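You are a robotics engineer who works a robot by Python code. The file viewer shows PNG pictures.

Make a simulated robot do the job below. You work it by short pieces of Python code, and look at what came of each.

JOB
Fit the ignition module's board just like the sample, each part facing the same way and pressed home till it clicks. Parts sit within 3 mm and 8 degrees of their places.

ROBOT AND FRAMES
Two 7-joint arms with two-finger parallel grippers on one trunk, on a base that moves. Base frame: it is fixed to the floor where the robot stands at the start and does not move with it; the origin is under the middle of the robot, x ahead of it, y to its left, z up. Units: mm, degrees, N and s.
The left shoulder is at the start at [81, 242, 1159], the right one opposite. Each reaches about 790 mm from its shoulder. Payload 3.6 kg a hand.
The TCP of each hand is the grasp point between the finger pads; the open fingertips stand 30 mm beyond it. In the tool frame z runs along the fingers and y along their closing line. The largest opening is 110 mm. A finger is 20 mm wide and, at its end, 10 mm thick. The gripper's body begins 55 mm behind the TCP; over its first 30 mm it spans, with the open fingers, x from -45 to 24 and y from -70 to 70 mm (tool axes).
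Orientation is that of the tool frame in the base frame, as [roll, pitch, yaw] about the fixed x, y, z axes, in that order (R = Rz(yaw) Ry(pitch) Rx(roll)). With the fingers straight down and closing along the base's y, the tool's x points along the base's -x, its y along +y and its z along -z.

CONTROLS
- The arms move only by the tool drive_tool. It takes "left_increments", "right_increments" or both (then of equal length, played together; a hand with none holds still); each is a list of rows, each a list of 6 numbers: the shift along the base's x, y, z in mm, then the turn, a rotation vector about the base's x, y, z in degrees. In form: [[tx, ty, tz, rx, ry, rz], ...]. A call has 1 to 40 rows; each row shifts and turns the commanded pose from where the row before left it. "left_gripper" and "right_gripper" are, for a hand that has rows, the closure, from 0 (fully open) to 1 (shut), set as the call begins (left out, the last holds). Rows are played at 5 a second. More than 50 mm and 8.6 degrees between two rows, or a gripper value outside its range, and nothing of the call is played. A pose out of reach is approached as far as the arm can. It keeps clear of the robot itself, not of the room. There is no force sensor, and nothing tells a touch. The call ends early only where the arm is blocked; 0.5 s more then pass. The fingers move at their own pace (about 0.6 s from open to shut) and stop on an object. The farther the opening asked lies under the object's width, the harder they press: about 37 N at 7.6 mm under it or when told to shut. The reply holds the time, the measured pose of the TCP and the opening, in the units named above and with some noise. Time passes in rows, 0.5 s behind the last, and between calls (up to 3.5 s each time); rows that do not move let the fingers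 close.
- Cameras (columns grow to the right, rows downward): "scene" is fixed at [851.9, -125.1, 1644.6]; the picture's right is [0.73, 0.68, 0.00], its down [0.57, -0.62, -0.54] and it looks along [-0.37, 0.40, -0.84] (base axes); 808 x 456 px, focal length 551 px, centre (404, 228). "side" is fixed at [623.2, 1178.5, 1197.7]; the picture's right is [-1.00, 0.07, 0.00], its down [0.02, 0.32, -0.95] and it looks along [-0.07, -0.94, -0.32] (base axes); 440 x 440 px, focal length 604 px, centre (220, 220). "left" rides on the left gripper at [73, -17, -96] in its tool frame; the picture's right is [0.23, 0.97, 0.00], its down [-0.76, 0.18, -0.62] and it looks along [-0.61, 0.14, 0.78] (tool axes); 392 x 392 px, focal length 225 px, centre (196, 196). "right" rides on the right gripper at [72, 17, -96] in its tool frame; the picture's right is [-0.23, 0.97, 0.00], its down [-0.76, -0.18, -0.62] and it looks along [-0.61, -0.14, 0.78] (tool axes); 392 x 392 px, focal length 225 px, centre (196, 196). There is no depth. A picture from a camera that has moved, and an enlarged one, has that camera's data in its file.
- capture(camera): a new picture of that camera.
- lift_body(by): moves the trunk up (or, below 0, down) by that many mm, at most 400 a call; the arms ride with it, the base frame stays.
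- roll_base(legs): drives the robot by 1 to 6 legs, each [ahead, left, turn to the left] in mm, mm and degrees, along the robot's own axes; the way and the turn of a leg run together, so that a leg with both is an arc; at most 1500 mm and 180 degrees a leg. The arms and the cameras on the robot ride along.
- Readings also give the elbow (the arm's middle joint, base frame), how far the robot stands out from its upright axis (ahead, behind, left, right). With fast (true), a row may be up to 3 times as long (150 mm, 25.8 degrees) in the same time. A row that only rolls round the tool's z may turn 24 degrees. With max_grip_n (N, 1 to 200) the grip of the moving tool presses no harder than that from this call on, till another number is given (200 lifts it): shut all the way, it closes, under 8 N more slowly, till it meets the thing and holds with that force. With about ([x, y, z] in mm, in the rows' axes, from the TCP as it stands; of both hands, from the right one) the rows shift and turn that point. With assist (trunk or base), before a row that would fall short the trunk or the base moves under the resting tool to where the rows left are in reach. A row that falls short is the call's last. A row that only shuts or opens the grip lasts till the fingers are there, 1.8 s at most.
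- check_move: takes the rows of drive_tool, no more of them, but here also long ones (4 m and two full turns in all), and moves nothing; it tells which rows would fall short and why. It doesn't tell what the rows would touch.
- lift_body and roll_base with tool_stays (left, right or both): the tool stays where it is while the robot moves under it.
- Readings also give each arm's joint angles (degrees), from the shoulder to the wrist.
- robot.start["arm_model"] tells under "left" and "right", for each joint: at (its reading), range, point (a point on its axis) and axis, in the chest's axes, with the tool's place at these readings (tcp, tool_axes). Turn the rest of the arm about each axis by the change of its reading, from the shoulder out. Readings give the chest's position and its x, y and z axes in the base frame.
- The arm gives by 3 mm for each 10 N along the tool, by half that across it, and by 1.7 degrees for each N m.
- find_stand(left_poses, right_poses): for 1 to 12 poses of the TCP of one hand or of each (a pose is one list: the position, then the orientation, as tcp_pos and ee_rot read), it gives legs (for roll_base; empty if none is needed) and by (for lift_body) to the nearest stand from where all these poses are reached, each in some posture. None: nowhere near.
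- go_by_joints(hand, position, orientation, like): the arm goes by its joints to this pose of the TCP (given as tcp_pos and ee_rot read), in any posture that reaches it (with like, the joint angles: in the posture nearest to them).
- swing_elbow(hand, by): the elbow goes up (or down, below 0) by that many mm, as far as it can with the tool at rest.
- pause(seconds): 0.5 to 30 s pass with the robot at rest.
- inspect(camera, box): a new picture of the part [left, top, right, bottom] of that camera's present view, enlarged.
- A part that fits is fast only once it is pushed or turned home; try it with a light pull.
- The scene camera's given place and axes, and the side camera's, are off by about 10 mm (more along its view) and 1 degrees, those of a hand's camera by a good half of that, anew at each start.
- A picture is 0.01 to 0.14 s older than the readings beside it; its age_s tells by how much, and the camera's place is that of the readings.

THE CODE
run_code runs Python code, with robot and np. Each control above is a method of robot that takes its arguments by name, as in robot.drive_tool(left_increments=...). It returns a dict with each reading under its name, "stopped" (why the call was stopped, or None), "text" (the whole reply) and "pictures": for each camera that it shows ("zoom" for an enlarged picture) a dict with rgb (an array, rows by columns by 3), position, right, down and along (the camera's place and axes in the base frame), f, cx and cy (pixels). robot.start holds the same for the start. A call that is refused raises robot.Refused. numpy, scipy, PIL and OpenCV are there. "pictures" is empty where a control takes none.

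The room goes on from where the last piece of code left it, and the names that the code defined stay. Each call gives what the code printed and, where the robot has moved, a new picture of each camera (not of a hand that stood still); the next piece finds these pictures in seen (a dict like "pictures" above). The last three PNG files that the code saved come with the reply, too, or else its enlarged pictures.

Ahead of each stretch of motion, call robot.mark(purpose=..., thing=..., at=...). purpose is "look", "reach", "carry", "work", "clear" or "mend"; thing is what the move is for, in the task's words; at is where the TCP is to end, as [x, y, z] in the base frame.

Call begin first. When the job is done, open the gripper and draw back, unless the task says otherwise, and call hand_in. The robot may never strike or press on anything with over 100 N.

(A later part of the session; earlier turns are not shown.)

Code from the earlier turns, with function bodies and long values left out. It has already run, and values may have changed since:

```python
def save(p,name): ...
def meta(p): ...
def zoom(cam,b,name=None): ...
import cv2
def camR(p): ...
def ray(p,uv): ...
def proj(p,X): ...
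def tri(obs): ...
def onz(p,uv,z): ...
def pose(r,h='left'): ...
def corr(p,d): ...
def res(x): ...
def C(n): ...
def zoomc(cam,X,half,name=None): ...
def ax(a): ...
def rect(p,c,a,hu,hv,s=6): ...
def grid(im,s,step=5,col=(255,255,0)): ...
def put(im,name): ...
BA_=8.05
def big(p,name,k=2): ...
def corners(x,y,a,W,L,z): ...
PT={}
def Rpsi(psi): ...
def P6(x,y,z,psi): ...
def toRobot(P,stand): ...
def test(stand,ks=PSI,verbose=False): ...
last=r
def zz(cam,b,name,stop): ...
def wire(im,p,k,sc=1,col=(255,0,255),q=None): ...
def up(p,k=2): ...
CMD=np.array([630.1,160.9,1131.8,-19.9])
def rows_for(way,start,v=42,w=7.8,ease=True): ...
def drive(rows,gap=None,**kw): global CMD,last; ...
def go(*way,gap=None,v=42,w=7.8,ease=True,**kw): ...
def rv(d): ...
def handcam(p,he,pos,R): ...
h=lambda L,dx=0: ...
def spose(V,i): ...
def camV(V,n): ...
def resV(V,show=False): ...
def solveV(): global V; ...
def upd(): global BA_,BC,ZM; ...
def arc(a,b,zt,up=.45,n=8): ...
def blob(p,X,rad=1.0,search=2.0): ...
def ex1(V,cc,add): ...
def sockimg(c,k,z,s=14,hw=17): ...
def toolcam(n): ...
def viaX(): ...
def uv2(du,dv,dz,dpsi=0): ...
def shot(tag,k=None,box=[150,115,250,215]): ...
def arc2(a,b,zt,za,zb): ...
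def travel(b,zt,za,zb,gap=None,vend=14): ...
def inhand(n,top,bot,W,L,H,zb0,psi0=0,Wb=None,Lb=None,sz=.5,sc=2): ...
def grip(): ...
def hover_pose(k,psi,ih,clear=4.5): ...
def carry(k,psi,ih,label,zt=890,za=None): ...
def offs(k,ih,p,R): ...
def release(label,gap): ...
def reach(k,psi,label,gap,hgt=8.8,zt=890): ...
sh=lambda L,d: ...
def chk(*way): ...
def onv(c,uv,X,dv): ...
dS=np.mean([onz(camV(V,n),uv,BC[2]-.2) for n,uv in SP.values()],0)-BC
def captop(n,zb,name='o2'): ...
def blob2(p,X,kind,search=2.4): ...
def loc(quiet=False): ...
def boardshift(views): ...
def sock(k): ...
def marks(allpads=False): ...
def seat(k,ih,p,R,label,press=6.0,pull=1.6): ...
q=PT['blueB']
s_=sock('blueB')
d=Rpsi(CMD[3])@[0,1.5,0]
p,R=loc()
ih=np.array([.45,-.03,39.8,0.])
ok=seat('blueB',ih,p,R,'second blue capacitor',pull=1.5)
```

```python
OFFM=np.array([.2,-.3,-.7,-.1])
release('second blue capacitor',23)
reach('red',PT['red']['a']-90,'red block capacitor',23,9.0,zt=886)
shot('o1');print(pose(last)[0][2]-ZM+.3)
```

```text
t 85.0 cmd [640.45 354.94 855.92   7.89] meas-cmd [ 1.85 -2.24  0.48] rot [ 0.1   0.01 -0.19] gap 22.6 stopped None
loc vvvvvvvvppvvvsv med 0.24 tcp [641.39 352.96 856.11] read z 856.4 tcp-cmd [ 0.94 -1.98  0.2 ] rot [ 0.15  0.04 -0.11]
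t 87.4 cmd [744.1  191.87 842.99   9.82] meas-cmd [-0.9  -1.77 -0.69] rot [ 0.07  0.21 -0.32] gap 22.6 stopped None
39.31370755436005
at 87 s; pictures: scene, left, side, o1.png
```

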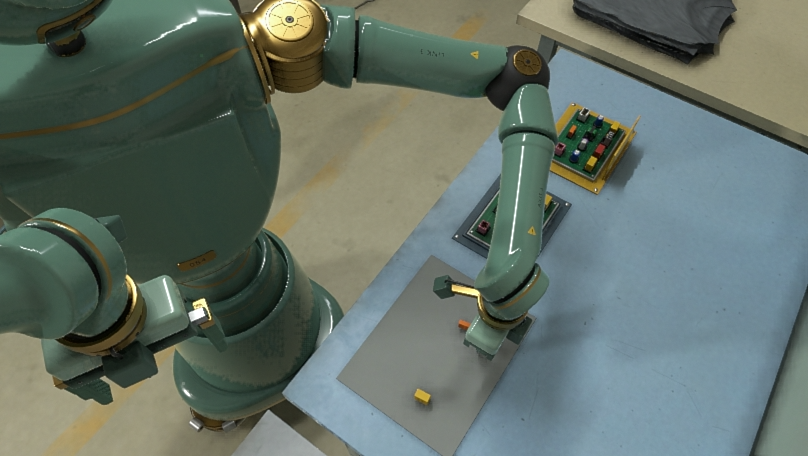

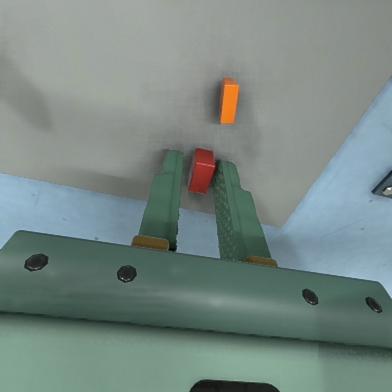

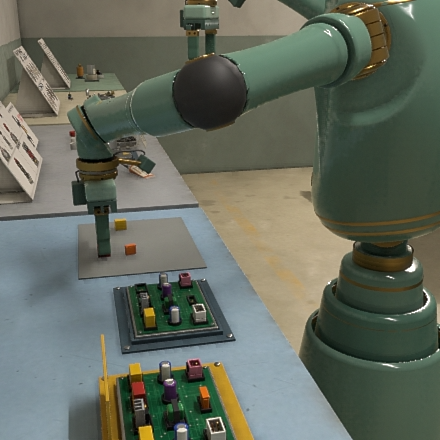

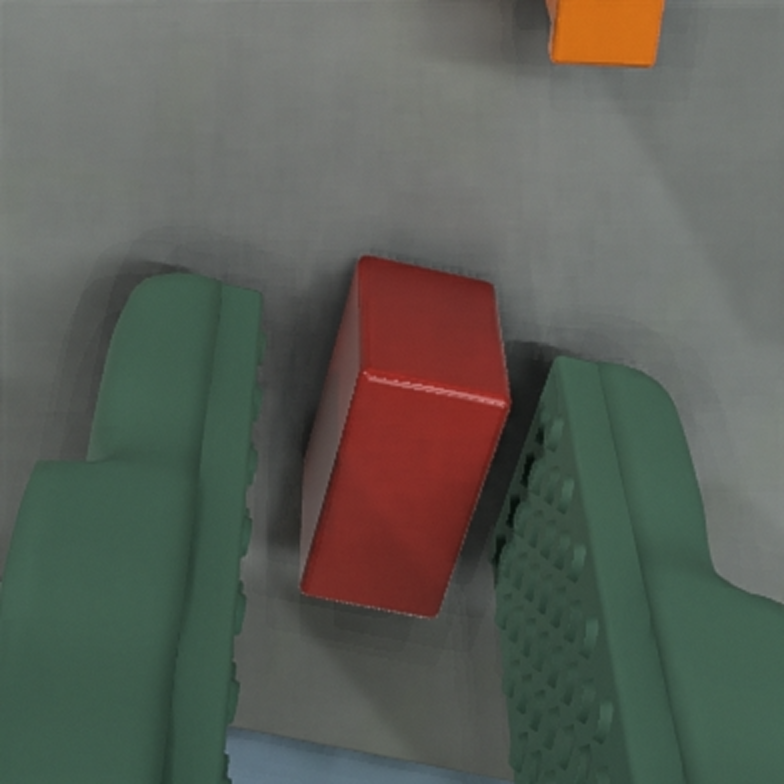

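```python
RT=[(361,370),(510,401),(438,619),(300,594)];RB=[(360,255),(495,282)]
ih=inhand('o1',RT,RB,21.6,11.6,19.2,39.2)
def centre(ih,lim=1.3):
    if abs(ih[1])>lim:
        d=Rpsi(CMD[3])@[0,ih[1],0];drive([[float(d[0]),float(d[1]),0.,0.,0.,0.]])
OFFB=np.array([-.1,-1.2,-.2,-.1])
centre(ih);grip();carry('red',BA_-90,ih,'red block capacitor',zt=890)
p,R=loc();shot('o1','red')
```

```text
in hand x,y,zbottom,yaw [-0.53  1.54 39.21 -0.23] res [-0.06  0.42 -0.06  0.1  -0.33  0.08  0.51  0.04  0.22 -0.75 -0.28  0.06  0.03]
t 87.8 cmd [743.84 193.39 842.99   9.82] meas-cmd [-0.04 -0.89 -0.99] rot [ 0.07  0.21 -0.32] gap 22.6 stopped None
t 88.8 cmd [743.84 193.39 842.99   9.82] meas-cmd [ 0.26 -0.79 -1.29] rot [ 0.07  0.21 -0.32] gap 10.8 stopped None
t 92.6 cmd [667.58 396.93 863.31 -81.85] meas-cmd [-0.68 -0.43 -1.01] rot [-0.    0.   -0.05] gap 10.8 stopped None
loc vvvvvvvvvppvvvvv med 0.15 tcp [667.7  395.65 862.82] read z 862.3 tcp-cmd [ 0.12 -1.28 -0.5 ] rot [-0.    0.02  0.14]
at 93 s; pictures: scene, left, side, o1.png
```

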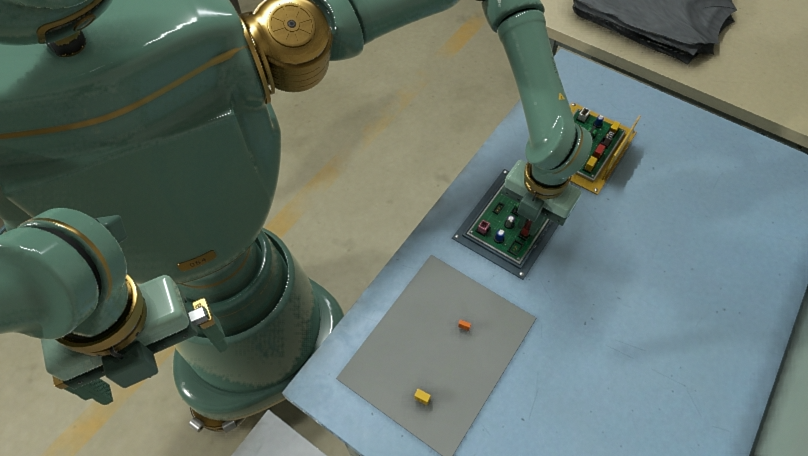

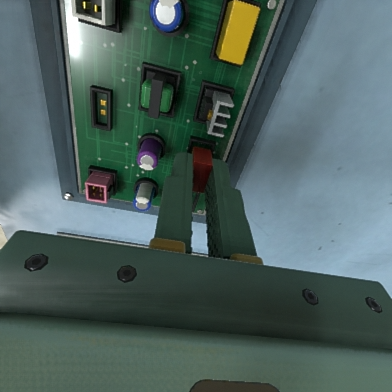

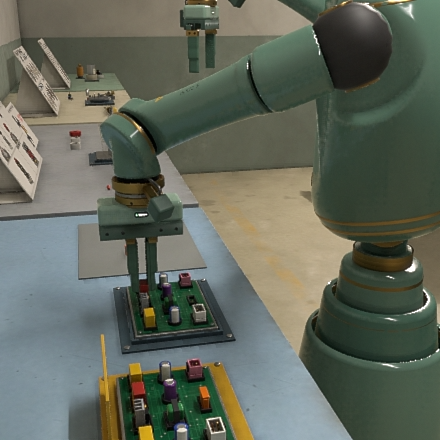

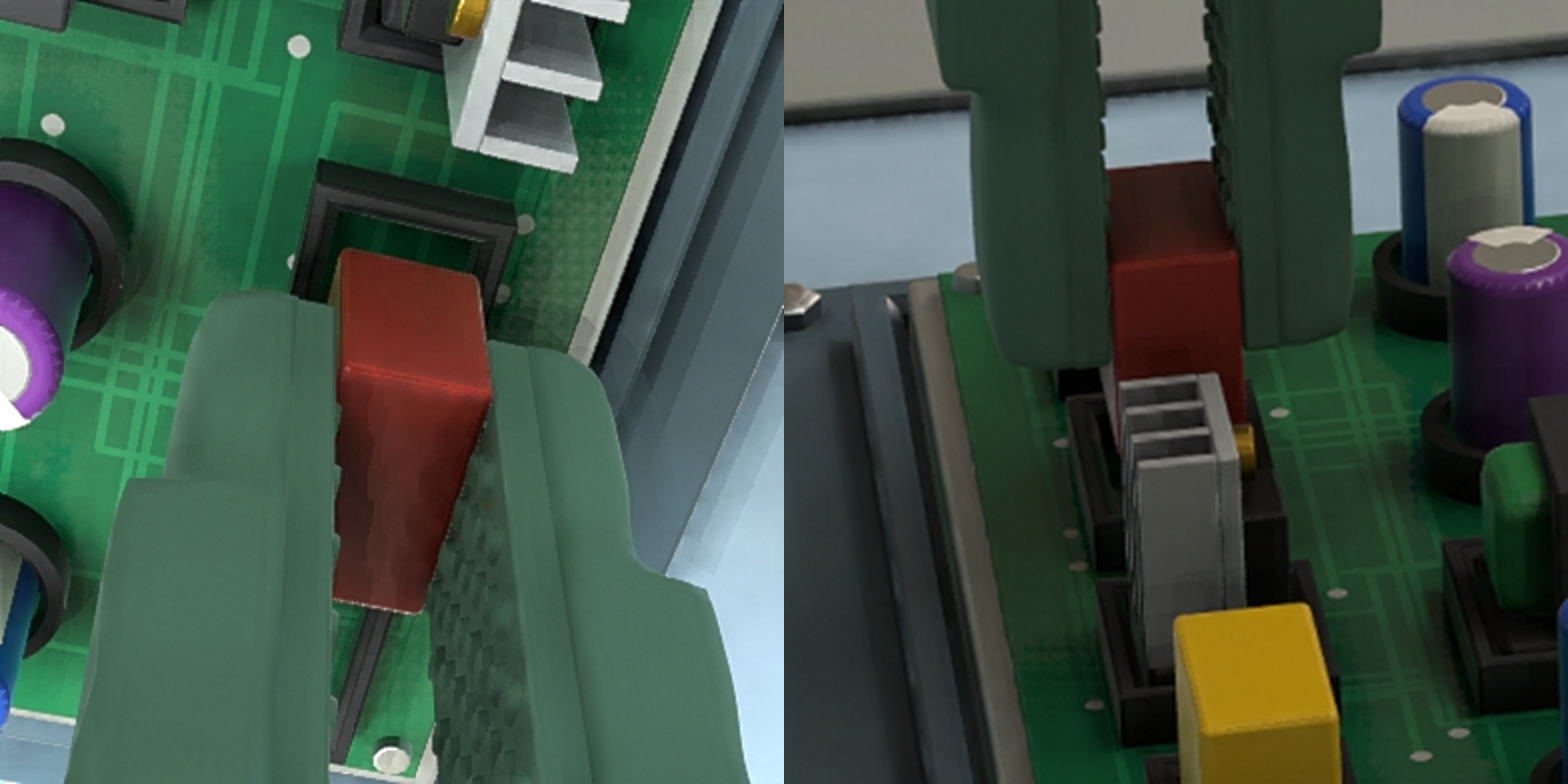

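```python
ih=inhand('o1',[(342,365),(491,395),(421,615)],[(342,248),(477,276)],21.6,11.6,19.2,39.0)
ok=seat('red',ih,p,R,'red block capacitor',pull=1.6);print(ok);shot('o1','red')
```

```text
in hand x,y,zbottom,yaw [-0.25  0.   39.   -0.47] res [-0.49  0.05  0.03  0.05 -0.01 -0.15  0.3  -0.05  0.23  0.08 -0.  ]
to go: u -0.19 v -0.18  bottom z 823.82  yaw err 0.71
t 93.6 cmd [667.42 396.73 853.3  -82.55] meas-cmd [ 0.28 -1.53  0.6 ] rot [-0.    0.   -0.25] gap 10.8 stopped None
loc vvvvvvvvvppvvvvv med 0.22 tcp [667.5  395.72 853.98] read z 853.9 tcp-cmd [ 0.09 -1.01  0.68] rot [-0.04  0.   -0.11]
bottom 814.9798628093388
t 94.1 cmd [667.42 396.73 848.1  -82.55] meas-cmd [ 0.08 -0.93  5.1 ] rot [ 0.01 -0.1  -0.25] gap 10.8 stopped None
loc vvvvvvvvvppvvvvv med 0.22 tcp [667.69 395.42 853.08] read z 853.2 tcp-cmd [ 0.27 -1.31  4.98] rot [ 0.07 -0.11 -0.08]
bottom 814.0771525174334
t 94.8 cmd [667.42 396.73 855.17 -82.55] meas-cmd [-0.12 -0.83 -1.87] rot [-0.    0.   -0.15] gap 10.8 stopped None
loc vvvvvvvvvppvvvvv med 0.25 tcp [667.74 395.43 853.08] read z 853.3 tcp-cmd [ 0.33 -1.3  -2.1 ] rot [ 0.05 -0.02 -0.16]
rise under pull 0.00
True
at 95 s; pictures: scene, left, side, o1.png
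```

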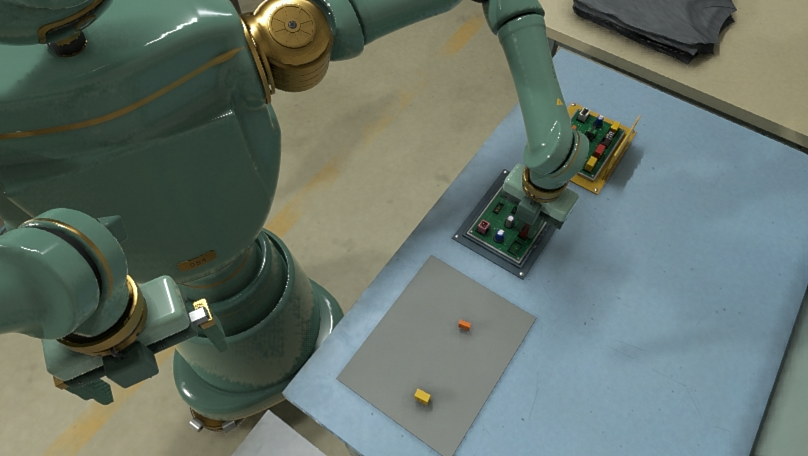

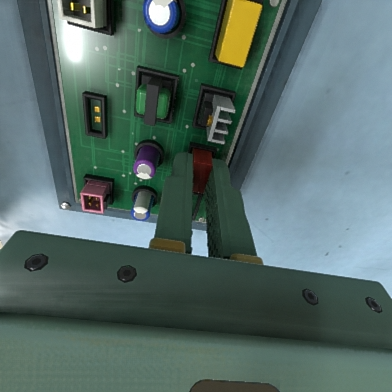

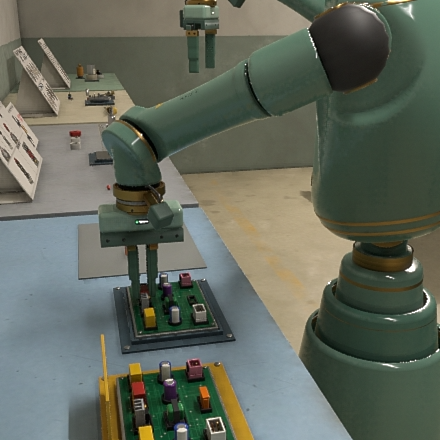

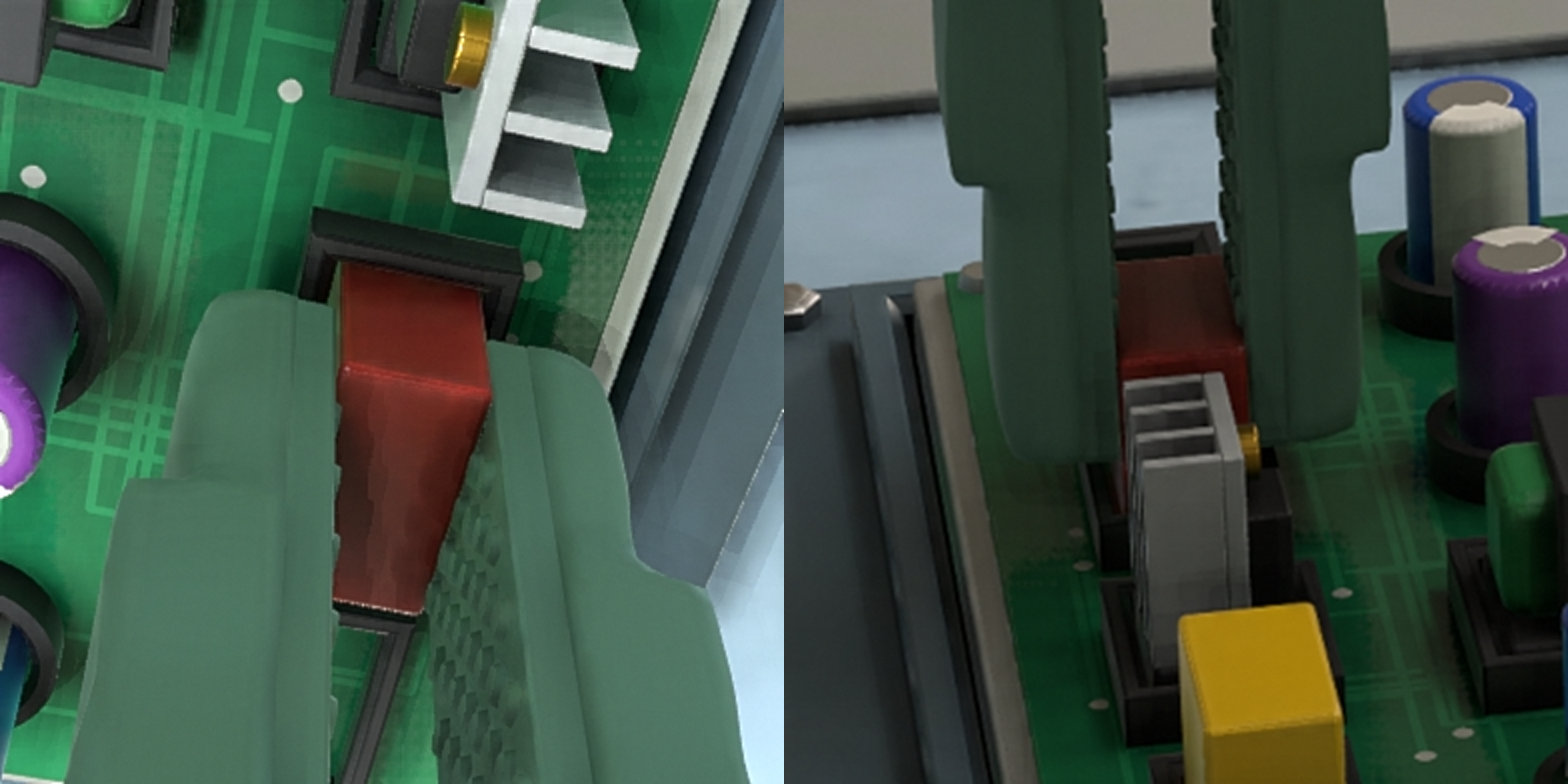

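```python
OFFM=np.array([.2,-.9,-.7,-.1])
release('red block capacitor',22)
reach('yellowB',PT['yellowB']['a']-90,'second yellow block capacitor',22,9.0,zt=888)
shot('o1');print(pose(last)[0][2]-ZM+.3)
def front(c,X,dv,hw=13,z0=811,z1=843,s=12):
    "picture rectified on the upright plane v=dv through X, as seen from the +v side (left = +u)"
    eu,ev=ax(BA_);U,Zz=np.meshgrid(-np.arange(-hw*s,hw*s+1)/s,z1-np.arange(0,(z1-z0)*s+1)/s)
    P=(X*[1,1,0]+ev*dv)+U[...,None]*eu+Zz[...,None]*np.array([0,0,1.]);m=proj(c,P).astype(np.float32)-.5
    im=cv2.remap(np.asarray(c['rgb']).astype(np.uint8),m[...,0],m[...,1],cv2.INTER_CUBIC)
    for z in range(z0+1,z1,2):
        for x in range(0,im.shape[1],s*2): cv2.circle(im,(x,int((z1-z)*s)),1,(255,0,0) if z!=836 else (255,255,0),-1)
    return im
rows=[]
for off in(0*dS,dS*[1,1,0]):
    ims=[]
    for k in['blueA','purple','blueB']:
        c=zoomc('side',sock(k)+off+[0,0,12],16);ims.append(front(c,sock(k)+off,0,s=16))
    rows.append(np.hstack(ims))
put(np.vstack(rows),'o2')
```

```text
t 95.3 cmd [667.42 396.73 855.17 -82.55] meas-cmd [ 0.18 -1.23 -1.17] rot [ 0.01 -0.1  -0.15] gap 22.0 stopped None
loc vvvvvvvvvppvvvvv med 0.21 tcp [667.   394.89 854.9 ] read z 854.0 tcp-cmd [-0.42 -1.84 -0.28] rot [ 0.07 -0.11 -0.12]
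t 99.1 cmd [725.65  56.11 842.99  15.27] meas-cmd [ 0.85 -1.41 -1.79] rot [ 0.04  0.22 -0.37] gap 22.0 stopped None
38.21370755436014
at 99 s; pictures: scene, left, side, o1.png, o2.png
```

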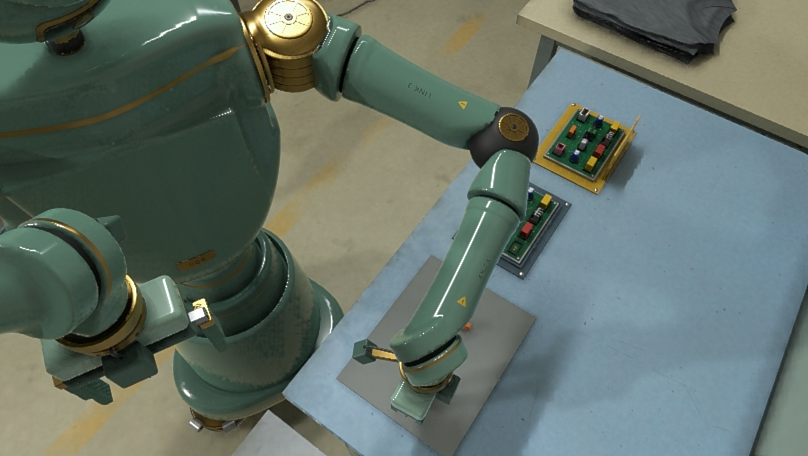

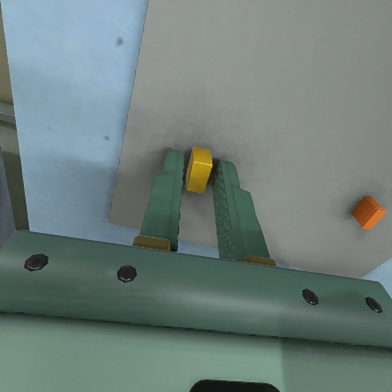

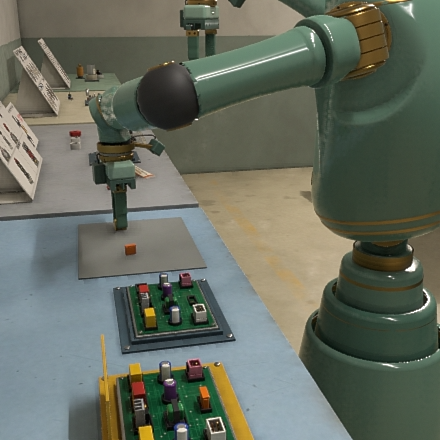

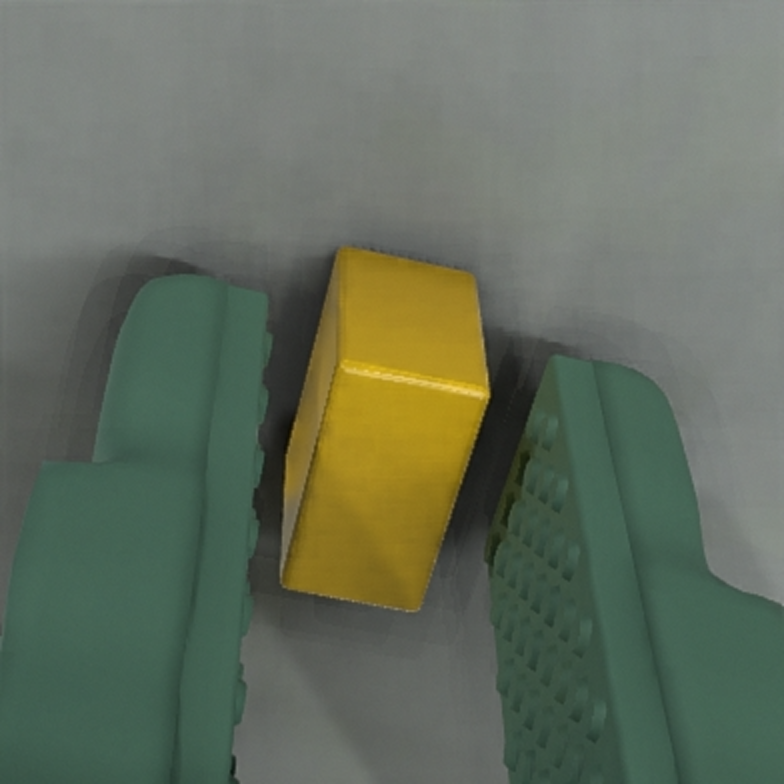

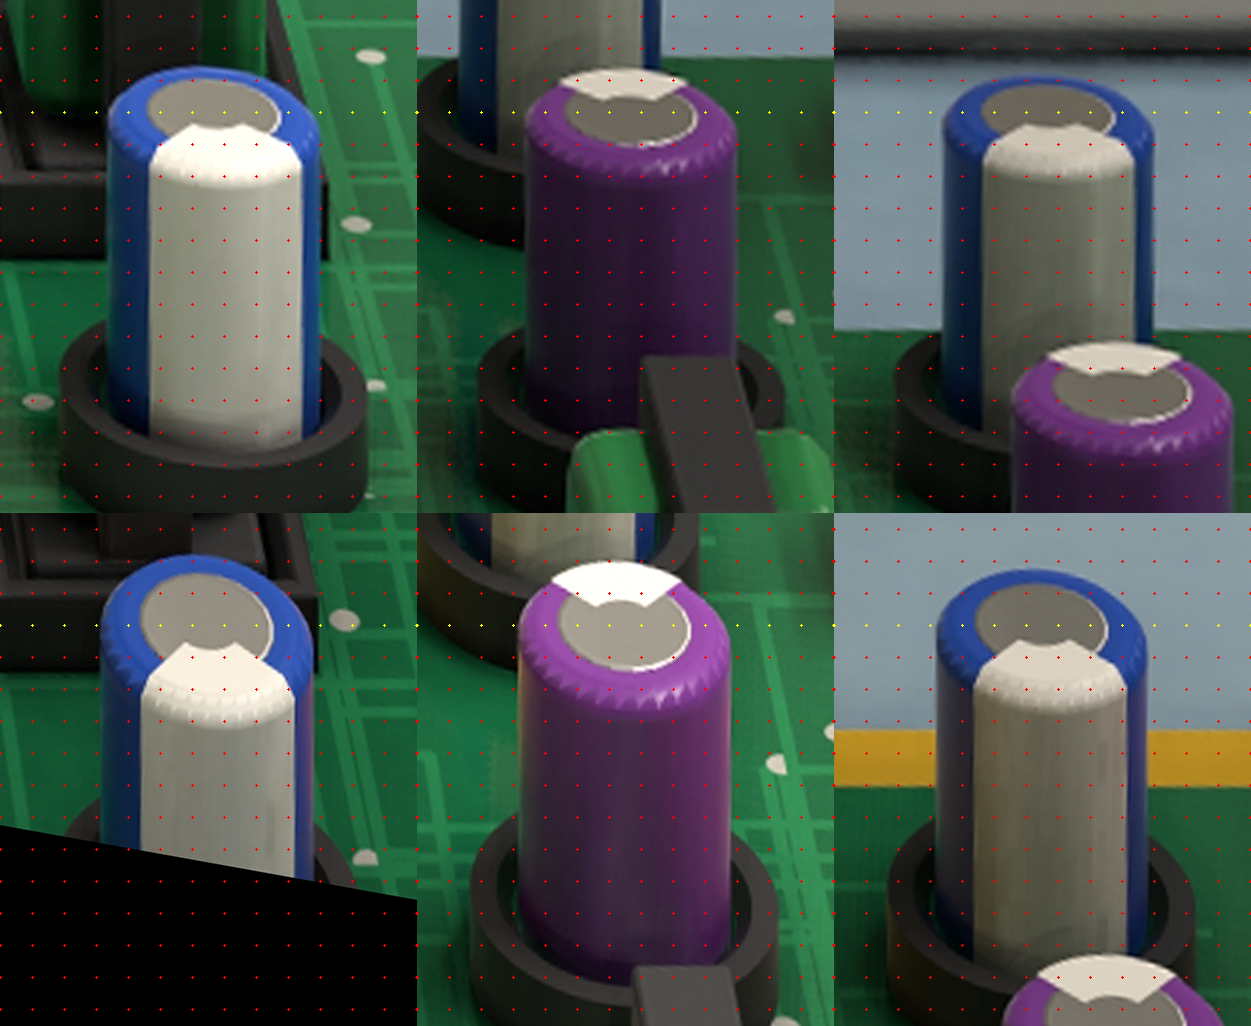

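```python
YT=[(341,362),(490,393),(420,613),(280,587)];YB=[(340,245),(475,272)]
ih=inhand('o1',YT,YB,21.6,11.6,19.2,38.8)
OFFB=np.array([0.,-1.2,-.3,0.])
centre(ih);grip();carry('yellowB',BA_-90-.3,ih,'second yellow block capacitor',zt=886)
p,R=loc();shot('o1','yellowB')
```

```text
in hand x,y,zbottom,yaw [ 0.12 -0.25 38.75 -0.31] res [-0.89 -0.11 -0.15 -0.35 -0.59 -0.16  0.63  0.24  0.5  -0.23  0.6   0.64 -0.1 ]
t 99.7 cmd [725.65  56.11 842.99  15.27] meas-cmd [ 1.25 -1.41 -1.29] rot [ 0.02  0.32 -0.37] gap 10.8 stopped None
t 103.6 cmd [672.75 359.71 862.95 -82.25] meas-cmd [ 0.55 -0.81 -0.15] rot [ 0.21 -0.07 -0.05] gap 10.8 stopped None
loc vvvvvvvvvpp med 0.13 tcp [673.7  358.28 862.6 ] read z 862.8 tcp-cmd [ 0.95 -1.43 -0.35] rot [ 0.21 -0.07 -0.01]
at 104 s; pictures: scene, left, side, o1.png
```

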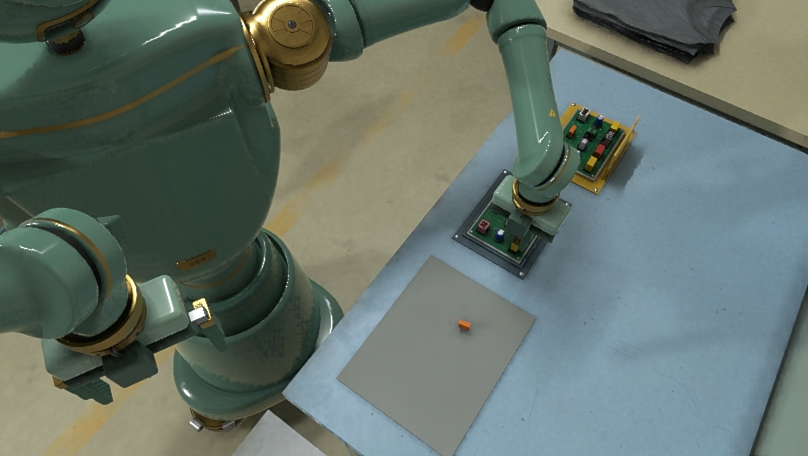

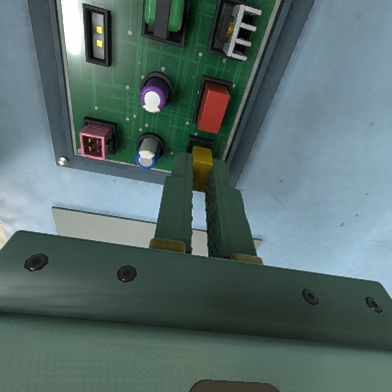

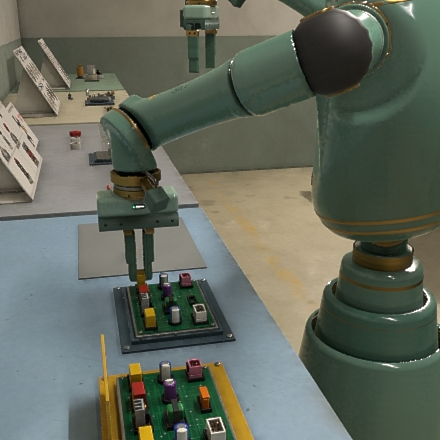

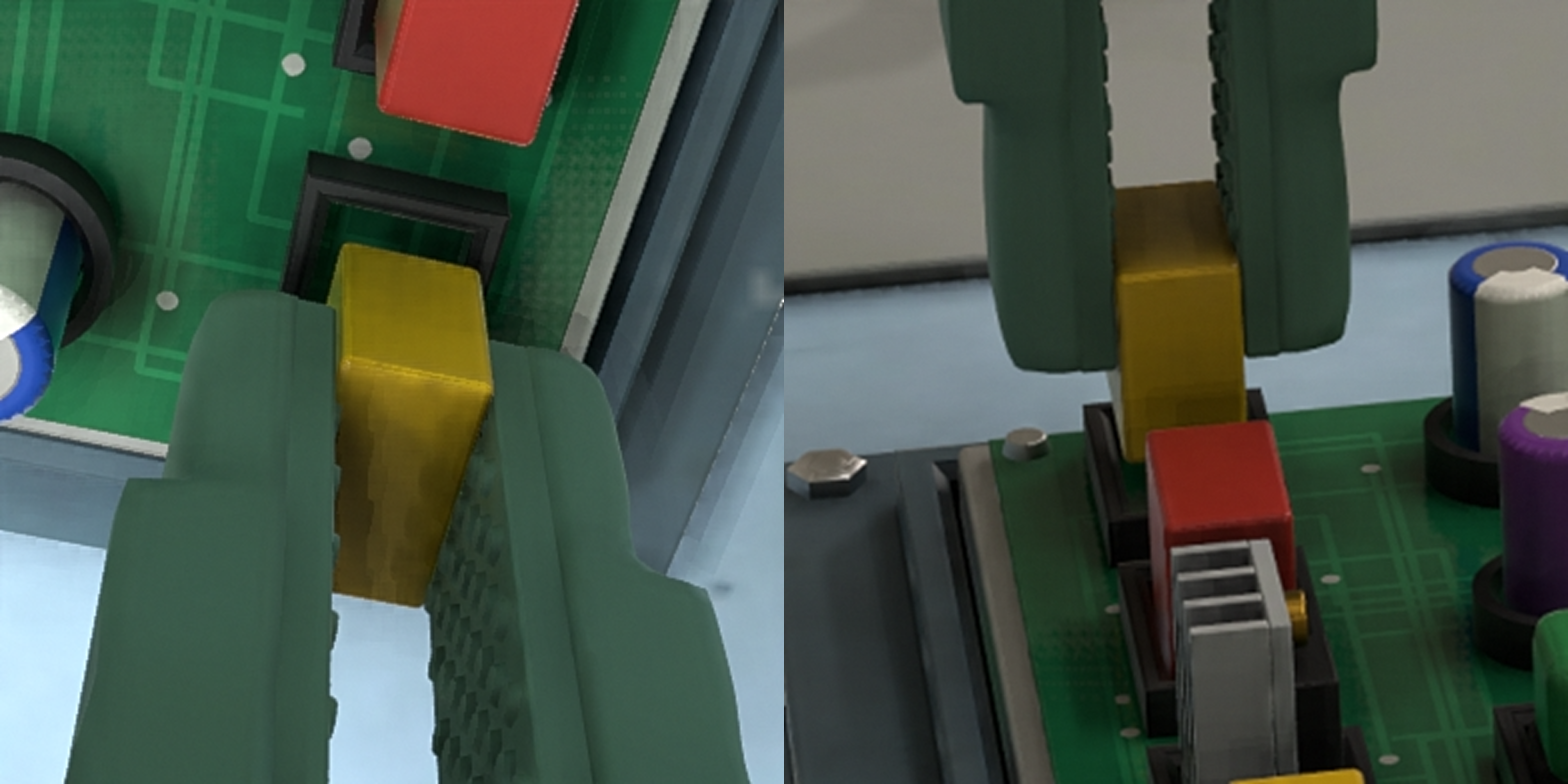

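```python
ih=inhand('o1',[(344,358),(493,389),(423,609)],[(343,242),(479,269)],21.6,11.6,19.2,38.7)
ok=seat('yellowB',ih,p,R,'second yellow block capacitor',pull=1.5);print(ok);shot('o1','yellowB')
```

```text
in hand x,y,zbottom,yaw [ 0.45 -0.03 38.81 -0.54] res [-0.73  0.15  0.13 -0.32  0.    0.25  0.48 -0.34  0.19  0.32  0.22]
to go: u -0.95 v -0.11  bottom z 823.79  yaw err 0.22
t 104.7 cmd [671.82 359.47 852.96 -82.47] meas-cmd [ 1.08 -1.37  0.74] rot [ 0.14 -0.28 -0.33] gap 10.8 stopped None
loc vvvvvvppvv med 0.17 tcp [672.76 358.33 853.46] read z 853.7 tcp-cmd [ 0.94 -1.13  0.5 ] rot [ 0.17 -0.27 -0.23]
bottom 814.6504861580545
t 105.3 cmd [671.82 359.47 847.76 -82.47] meas-cmd [ 1.08 -1.47  5.94] rot [ 0.15 -0.38 -0.23] gap 10.8 stopped None
loc vvvvvvppvv med 0.18 tcp [672.7  358.32 853.5 ] read z 853.7 tcp-cmd [ 0.88 -1.14  5.75] rot [ 0.19 -0.36 -0.21]
bottom 814.6950967777673
t 105.9 cmd [671.82 359.47 855.35 -82.47] meas-cmd [ 1.18 -1.57 -1.65] rot [ 0.12 -0.19 -0.33] gap 10.8 stopped None
loc vvvvvvppvv med 0.12 tcp [672.83 358.35 853.5 ] read z 853.7 tcp-cmd [ 1.01 -1.12 -1.85] rot [ 0.16 -0.17 -0.21]
rise under pull 0.00
True
at 106 s; pictures: scene, left, side, o1.png
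```

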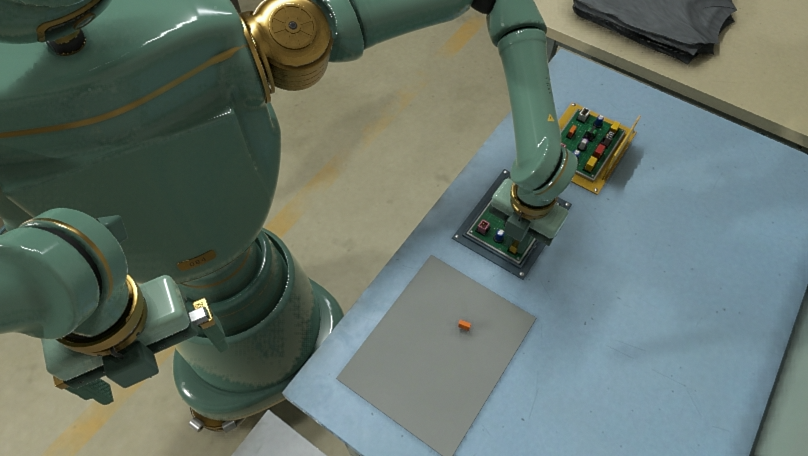

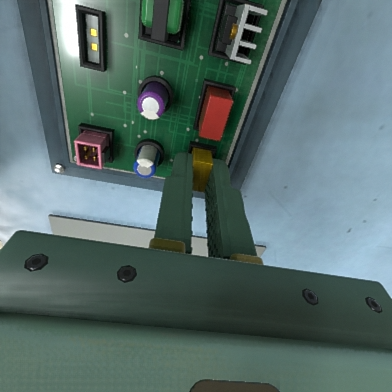

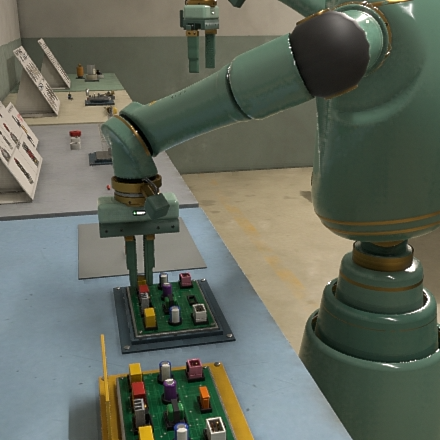

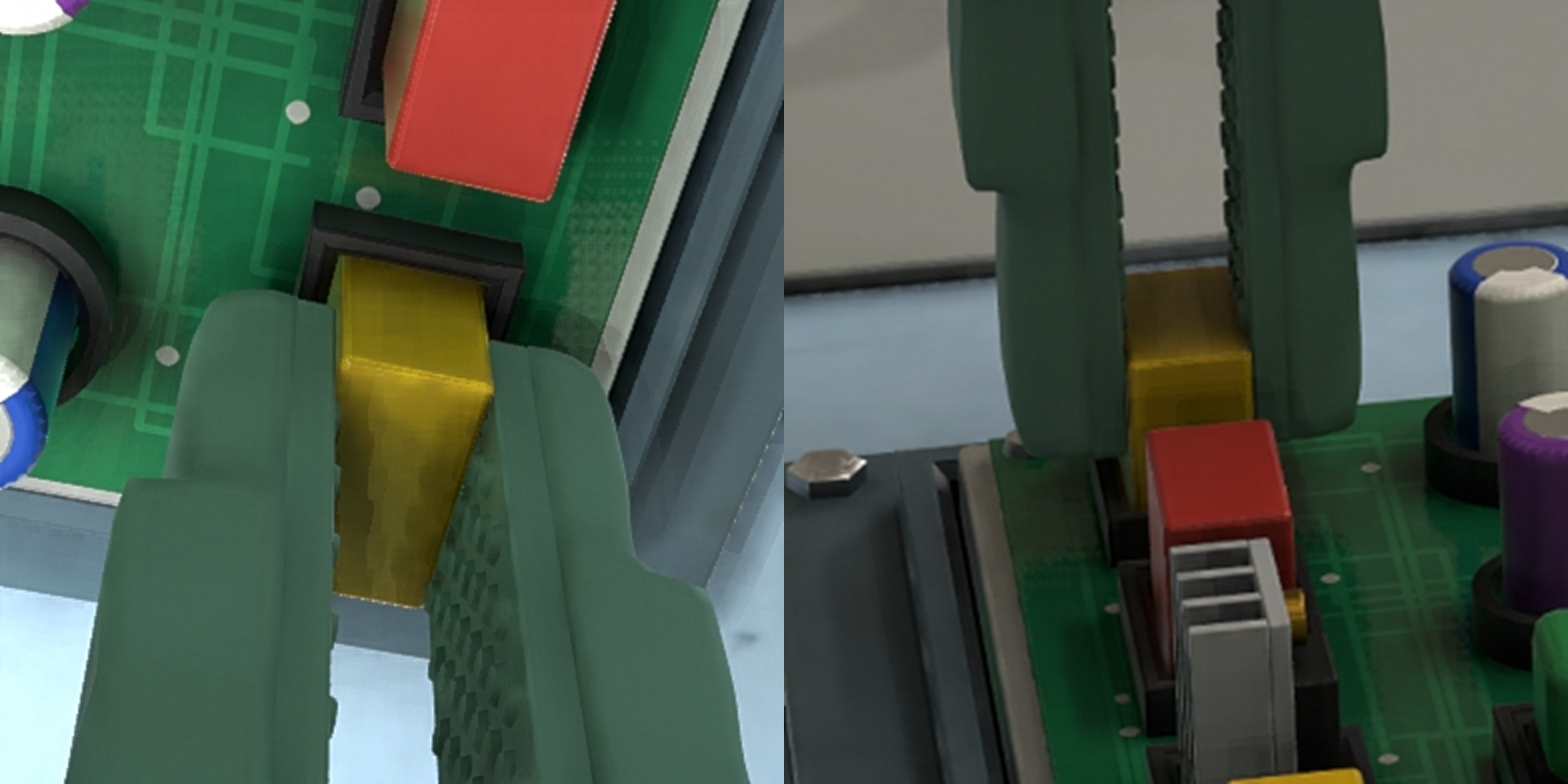

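```python
q=PT['orange'];s_=sock('orange');po=q['a']-270
if not chk(CMD+[0,0,30,0],[q['x'],q['y'],880,po],[q['x'],q['y'],842,po],[q['x'],q['y'],880,po],[s_[0],s_[1],890,BA_-90],[s_[0],s_[1],846,BA_-90]): po+=180
OFFM=np.array([.2,-.6,-.9,-.1])
release('second yellow block capacitor',20)
reach('orange',po,'orange part',20,8.3,zt=884)
shot('o1');print(pose(last)[0][2]-ZM+.3)
```

```text
every row is in reach
t 106.6 cmd [671.82 359.47 855.35 -82.47] meas-cmd [ 2.68 -0.57 -0.15] rot [ 0.03 -0.2  -0.33] gap 19.5 stopped None
loc vvvvvvppvv med 0.19 tcp [673.14 358.21 855.72] read z 855.2 tcp-cmd [ 1.32 -1.26  0.37] rot [ 0.07 -0.17 -0.21]
t 110.2 cmd [ 698.56  187.79  842.49 -159.84] meas-cmd [ 1.64 -1.09 -1.79] rot [ 0.28  0.1  -0.16] gap 19.5 stopped None
37.71370755436014
at 110 s; pictures: scene, left, side, o1.png
```

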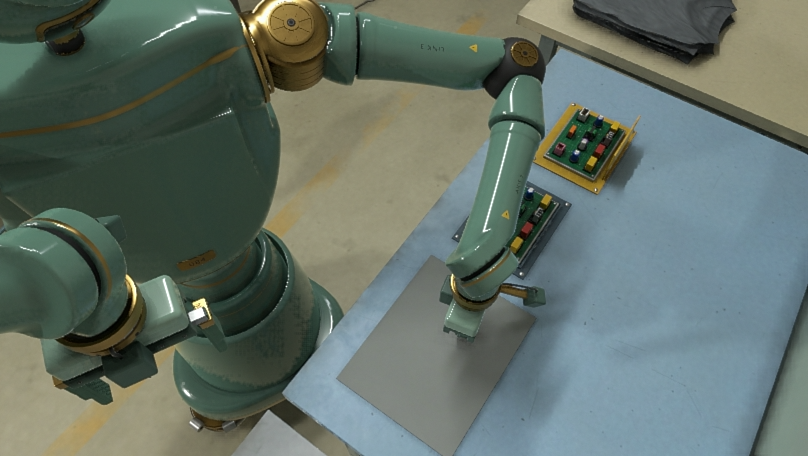

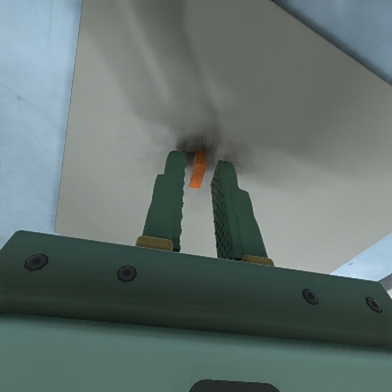

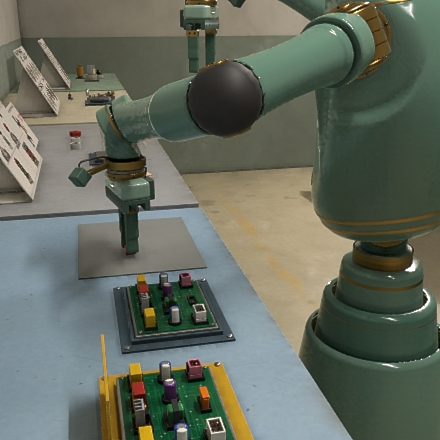

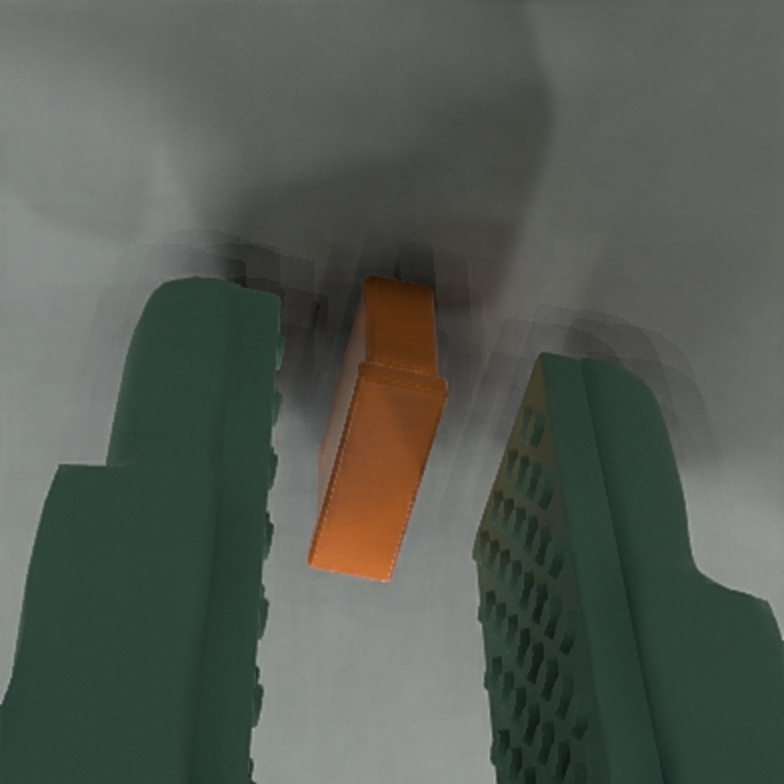

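```python
OT=[(358,376),(448,393),(389,583),(308,567)];OBm=[(367,274),(434,287)]
ih=inhand('o1',OT,OBm,19.0,6.8,16.7,38.1,Wb=18.0,Lb=5.8)
OFFB=np.array([.5,-1.2,-.3,0.])
centre(ih,.9);grip();carry('orange',BA_-90-.3,ih,'orange part',zt=886)
p,R=loc();shot('o1','orange')
```

```text
in hand x,y,zbottom,yaw [-0.05 -0.66 37.95 -0.22] res [ 1.54 -1.94 -0.05 -1.59 -0.18  0.24  0.17  0.75 -0.92  1.09 -0.73  1.73 -0.29]
t 110.7 cmd [ 698.56  187.79  842.49 -159.84] meas-cmd [ 2.04 -1.19 -2.09] rot [ 0.25  0.2  -0.16] gap 6.0 stopped None
t 114.0 cmd [599.25 405.51 862.15 -82.25] meas-cmd [ 1.55  0.79 -0.05] rot [ 0.09  0.11 -0.25] gap 6.0 stopped None
loc vvvvvvvvvvss med 0.24 tcp [600.95 404.58 861.67] read z 862.1 tcp-cmd [ 1.7  -0.94 -0.49] rot [ 0.02  0.1  -0.19]
at 114 s; pictures: scene, left, side, o1.png
```

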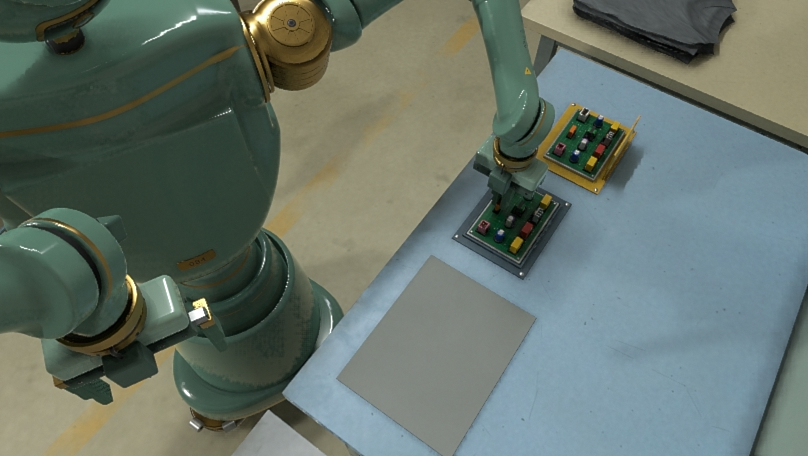

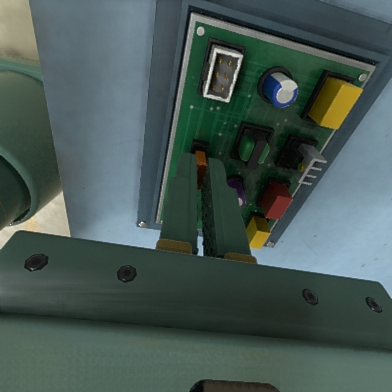

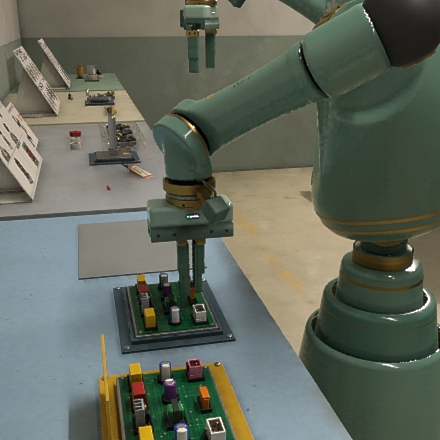

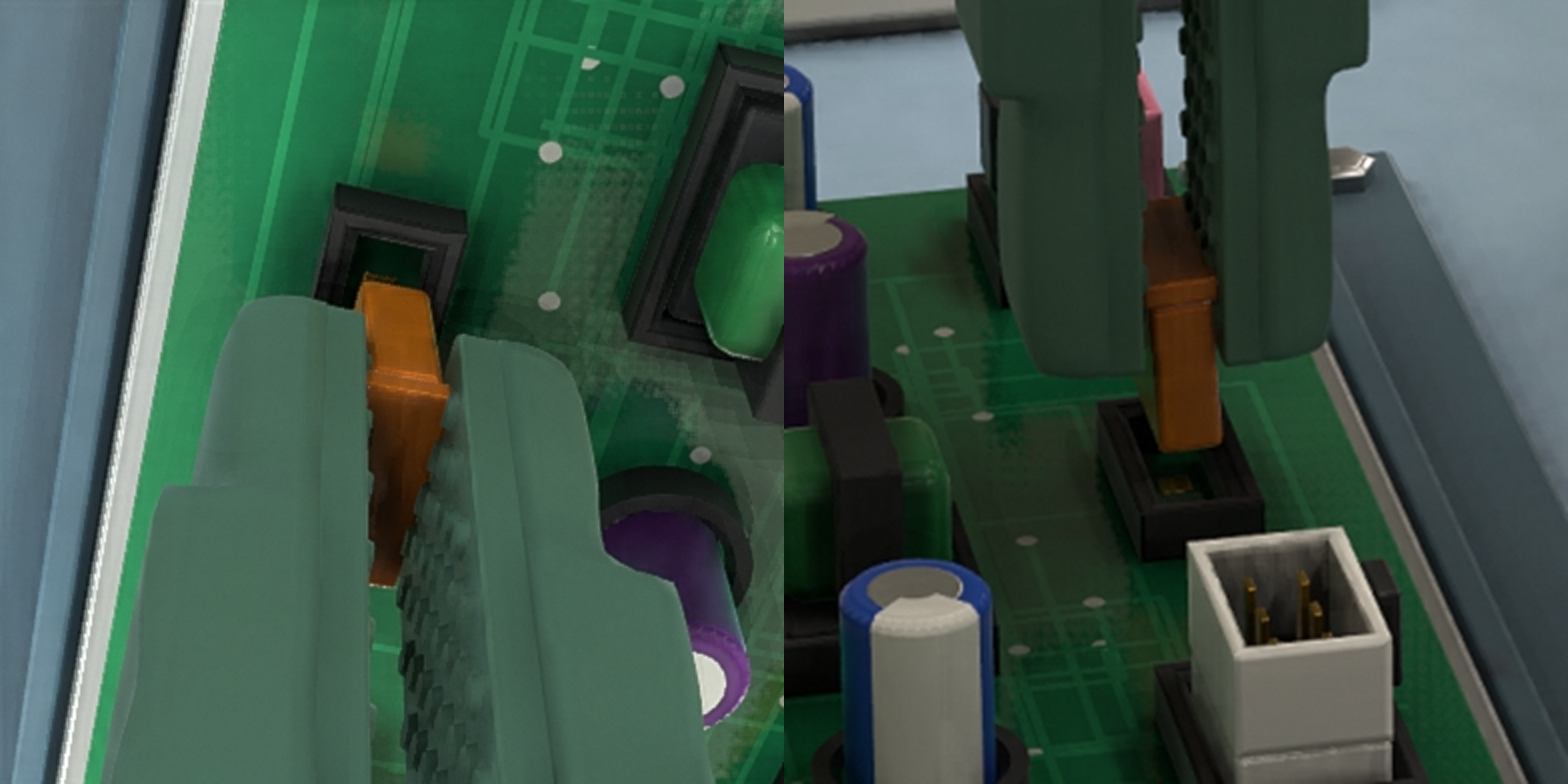

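```python
tc=toolcam('o1');a_,b_=onz(tc,(181,140.5),38.0),onz(tc,(214,147),38.0);print(a_,b_)
m=(a_+b_)/2;ih=np.array([m[0]-8.85,m[1]+.1,38.0,-.3]);print(ih)
ok=seat('orange',ih,p,R,'orange part',pull=1.6);print(ok);shot('o1','orange')
```

```text
[ 8.42 -3.74 38.  ] [ 8.53  1.93 38.  ]
[-0.37 -0.8  38.   -0.3 ]
to go: u -0.35 v 0.20  bottom z 823.67  yaw err -0.19
t 114.9 cmd [598.87 405.66 852.29 -82.06] meas-cmd [ 1.93 -1.36  2.11] rot [ 0.01 -0.1  -0.54] gap 6.0 stopped None
loc vvvvvvvvvss med 0.24 tcp [600.34 405.08 853.16] read z 854.4 tcp-cmd [ 1.47 -0.58  0.87] rot [ 0.02 -0.08 -0.46]
bottom 815.1547171619301
t 115.5 cmd [598.87 405.66 847.09 -82.06] meas-cmd [ 1.43 -1.26  6.91] rot [ 0.24 -0.27 -0.64] gap 6.0 stopped None
loc vvvvvvvvvss med 0.22 tcp [599.84 405.23 852.61] read z 854.0 tcp-cmd [ 0.97 -0.43  5.52] rot [ 0.2  -0.28 -0.46]
bottom 814.6065209763078
t 116.1 cmd [598.87 405.66 854.7  -82.06] meas-cmd [ 1.63 -1.16 -0.7 ] rot [ 0.3   0.04 -0.54] gap 6.0 stopped None
loc vvvvvvvvvss med 0.17 tcp [599.93 405.25 852.6 ] read z 854.0 tcp-cmd [ 1.06 -0.41 -2.1 ] rot [ 0.26  0.01 -0.49]
rise under pull -0.01
True
at 116 s; pictures: scene, left, side, o1.png
```

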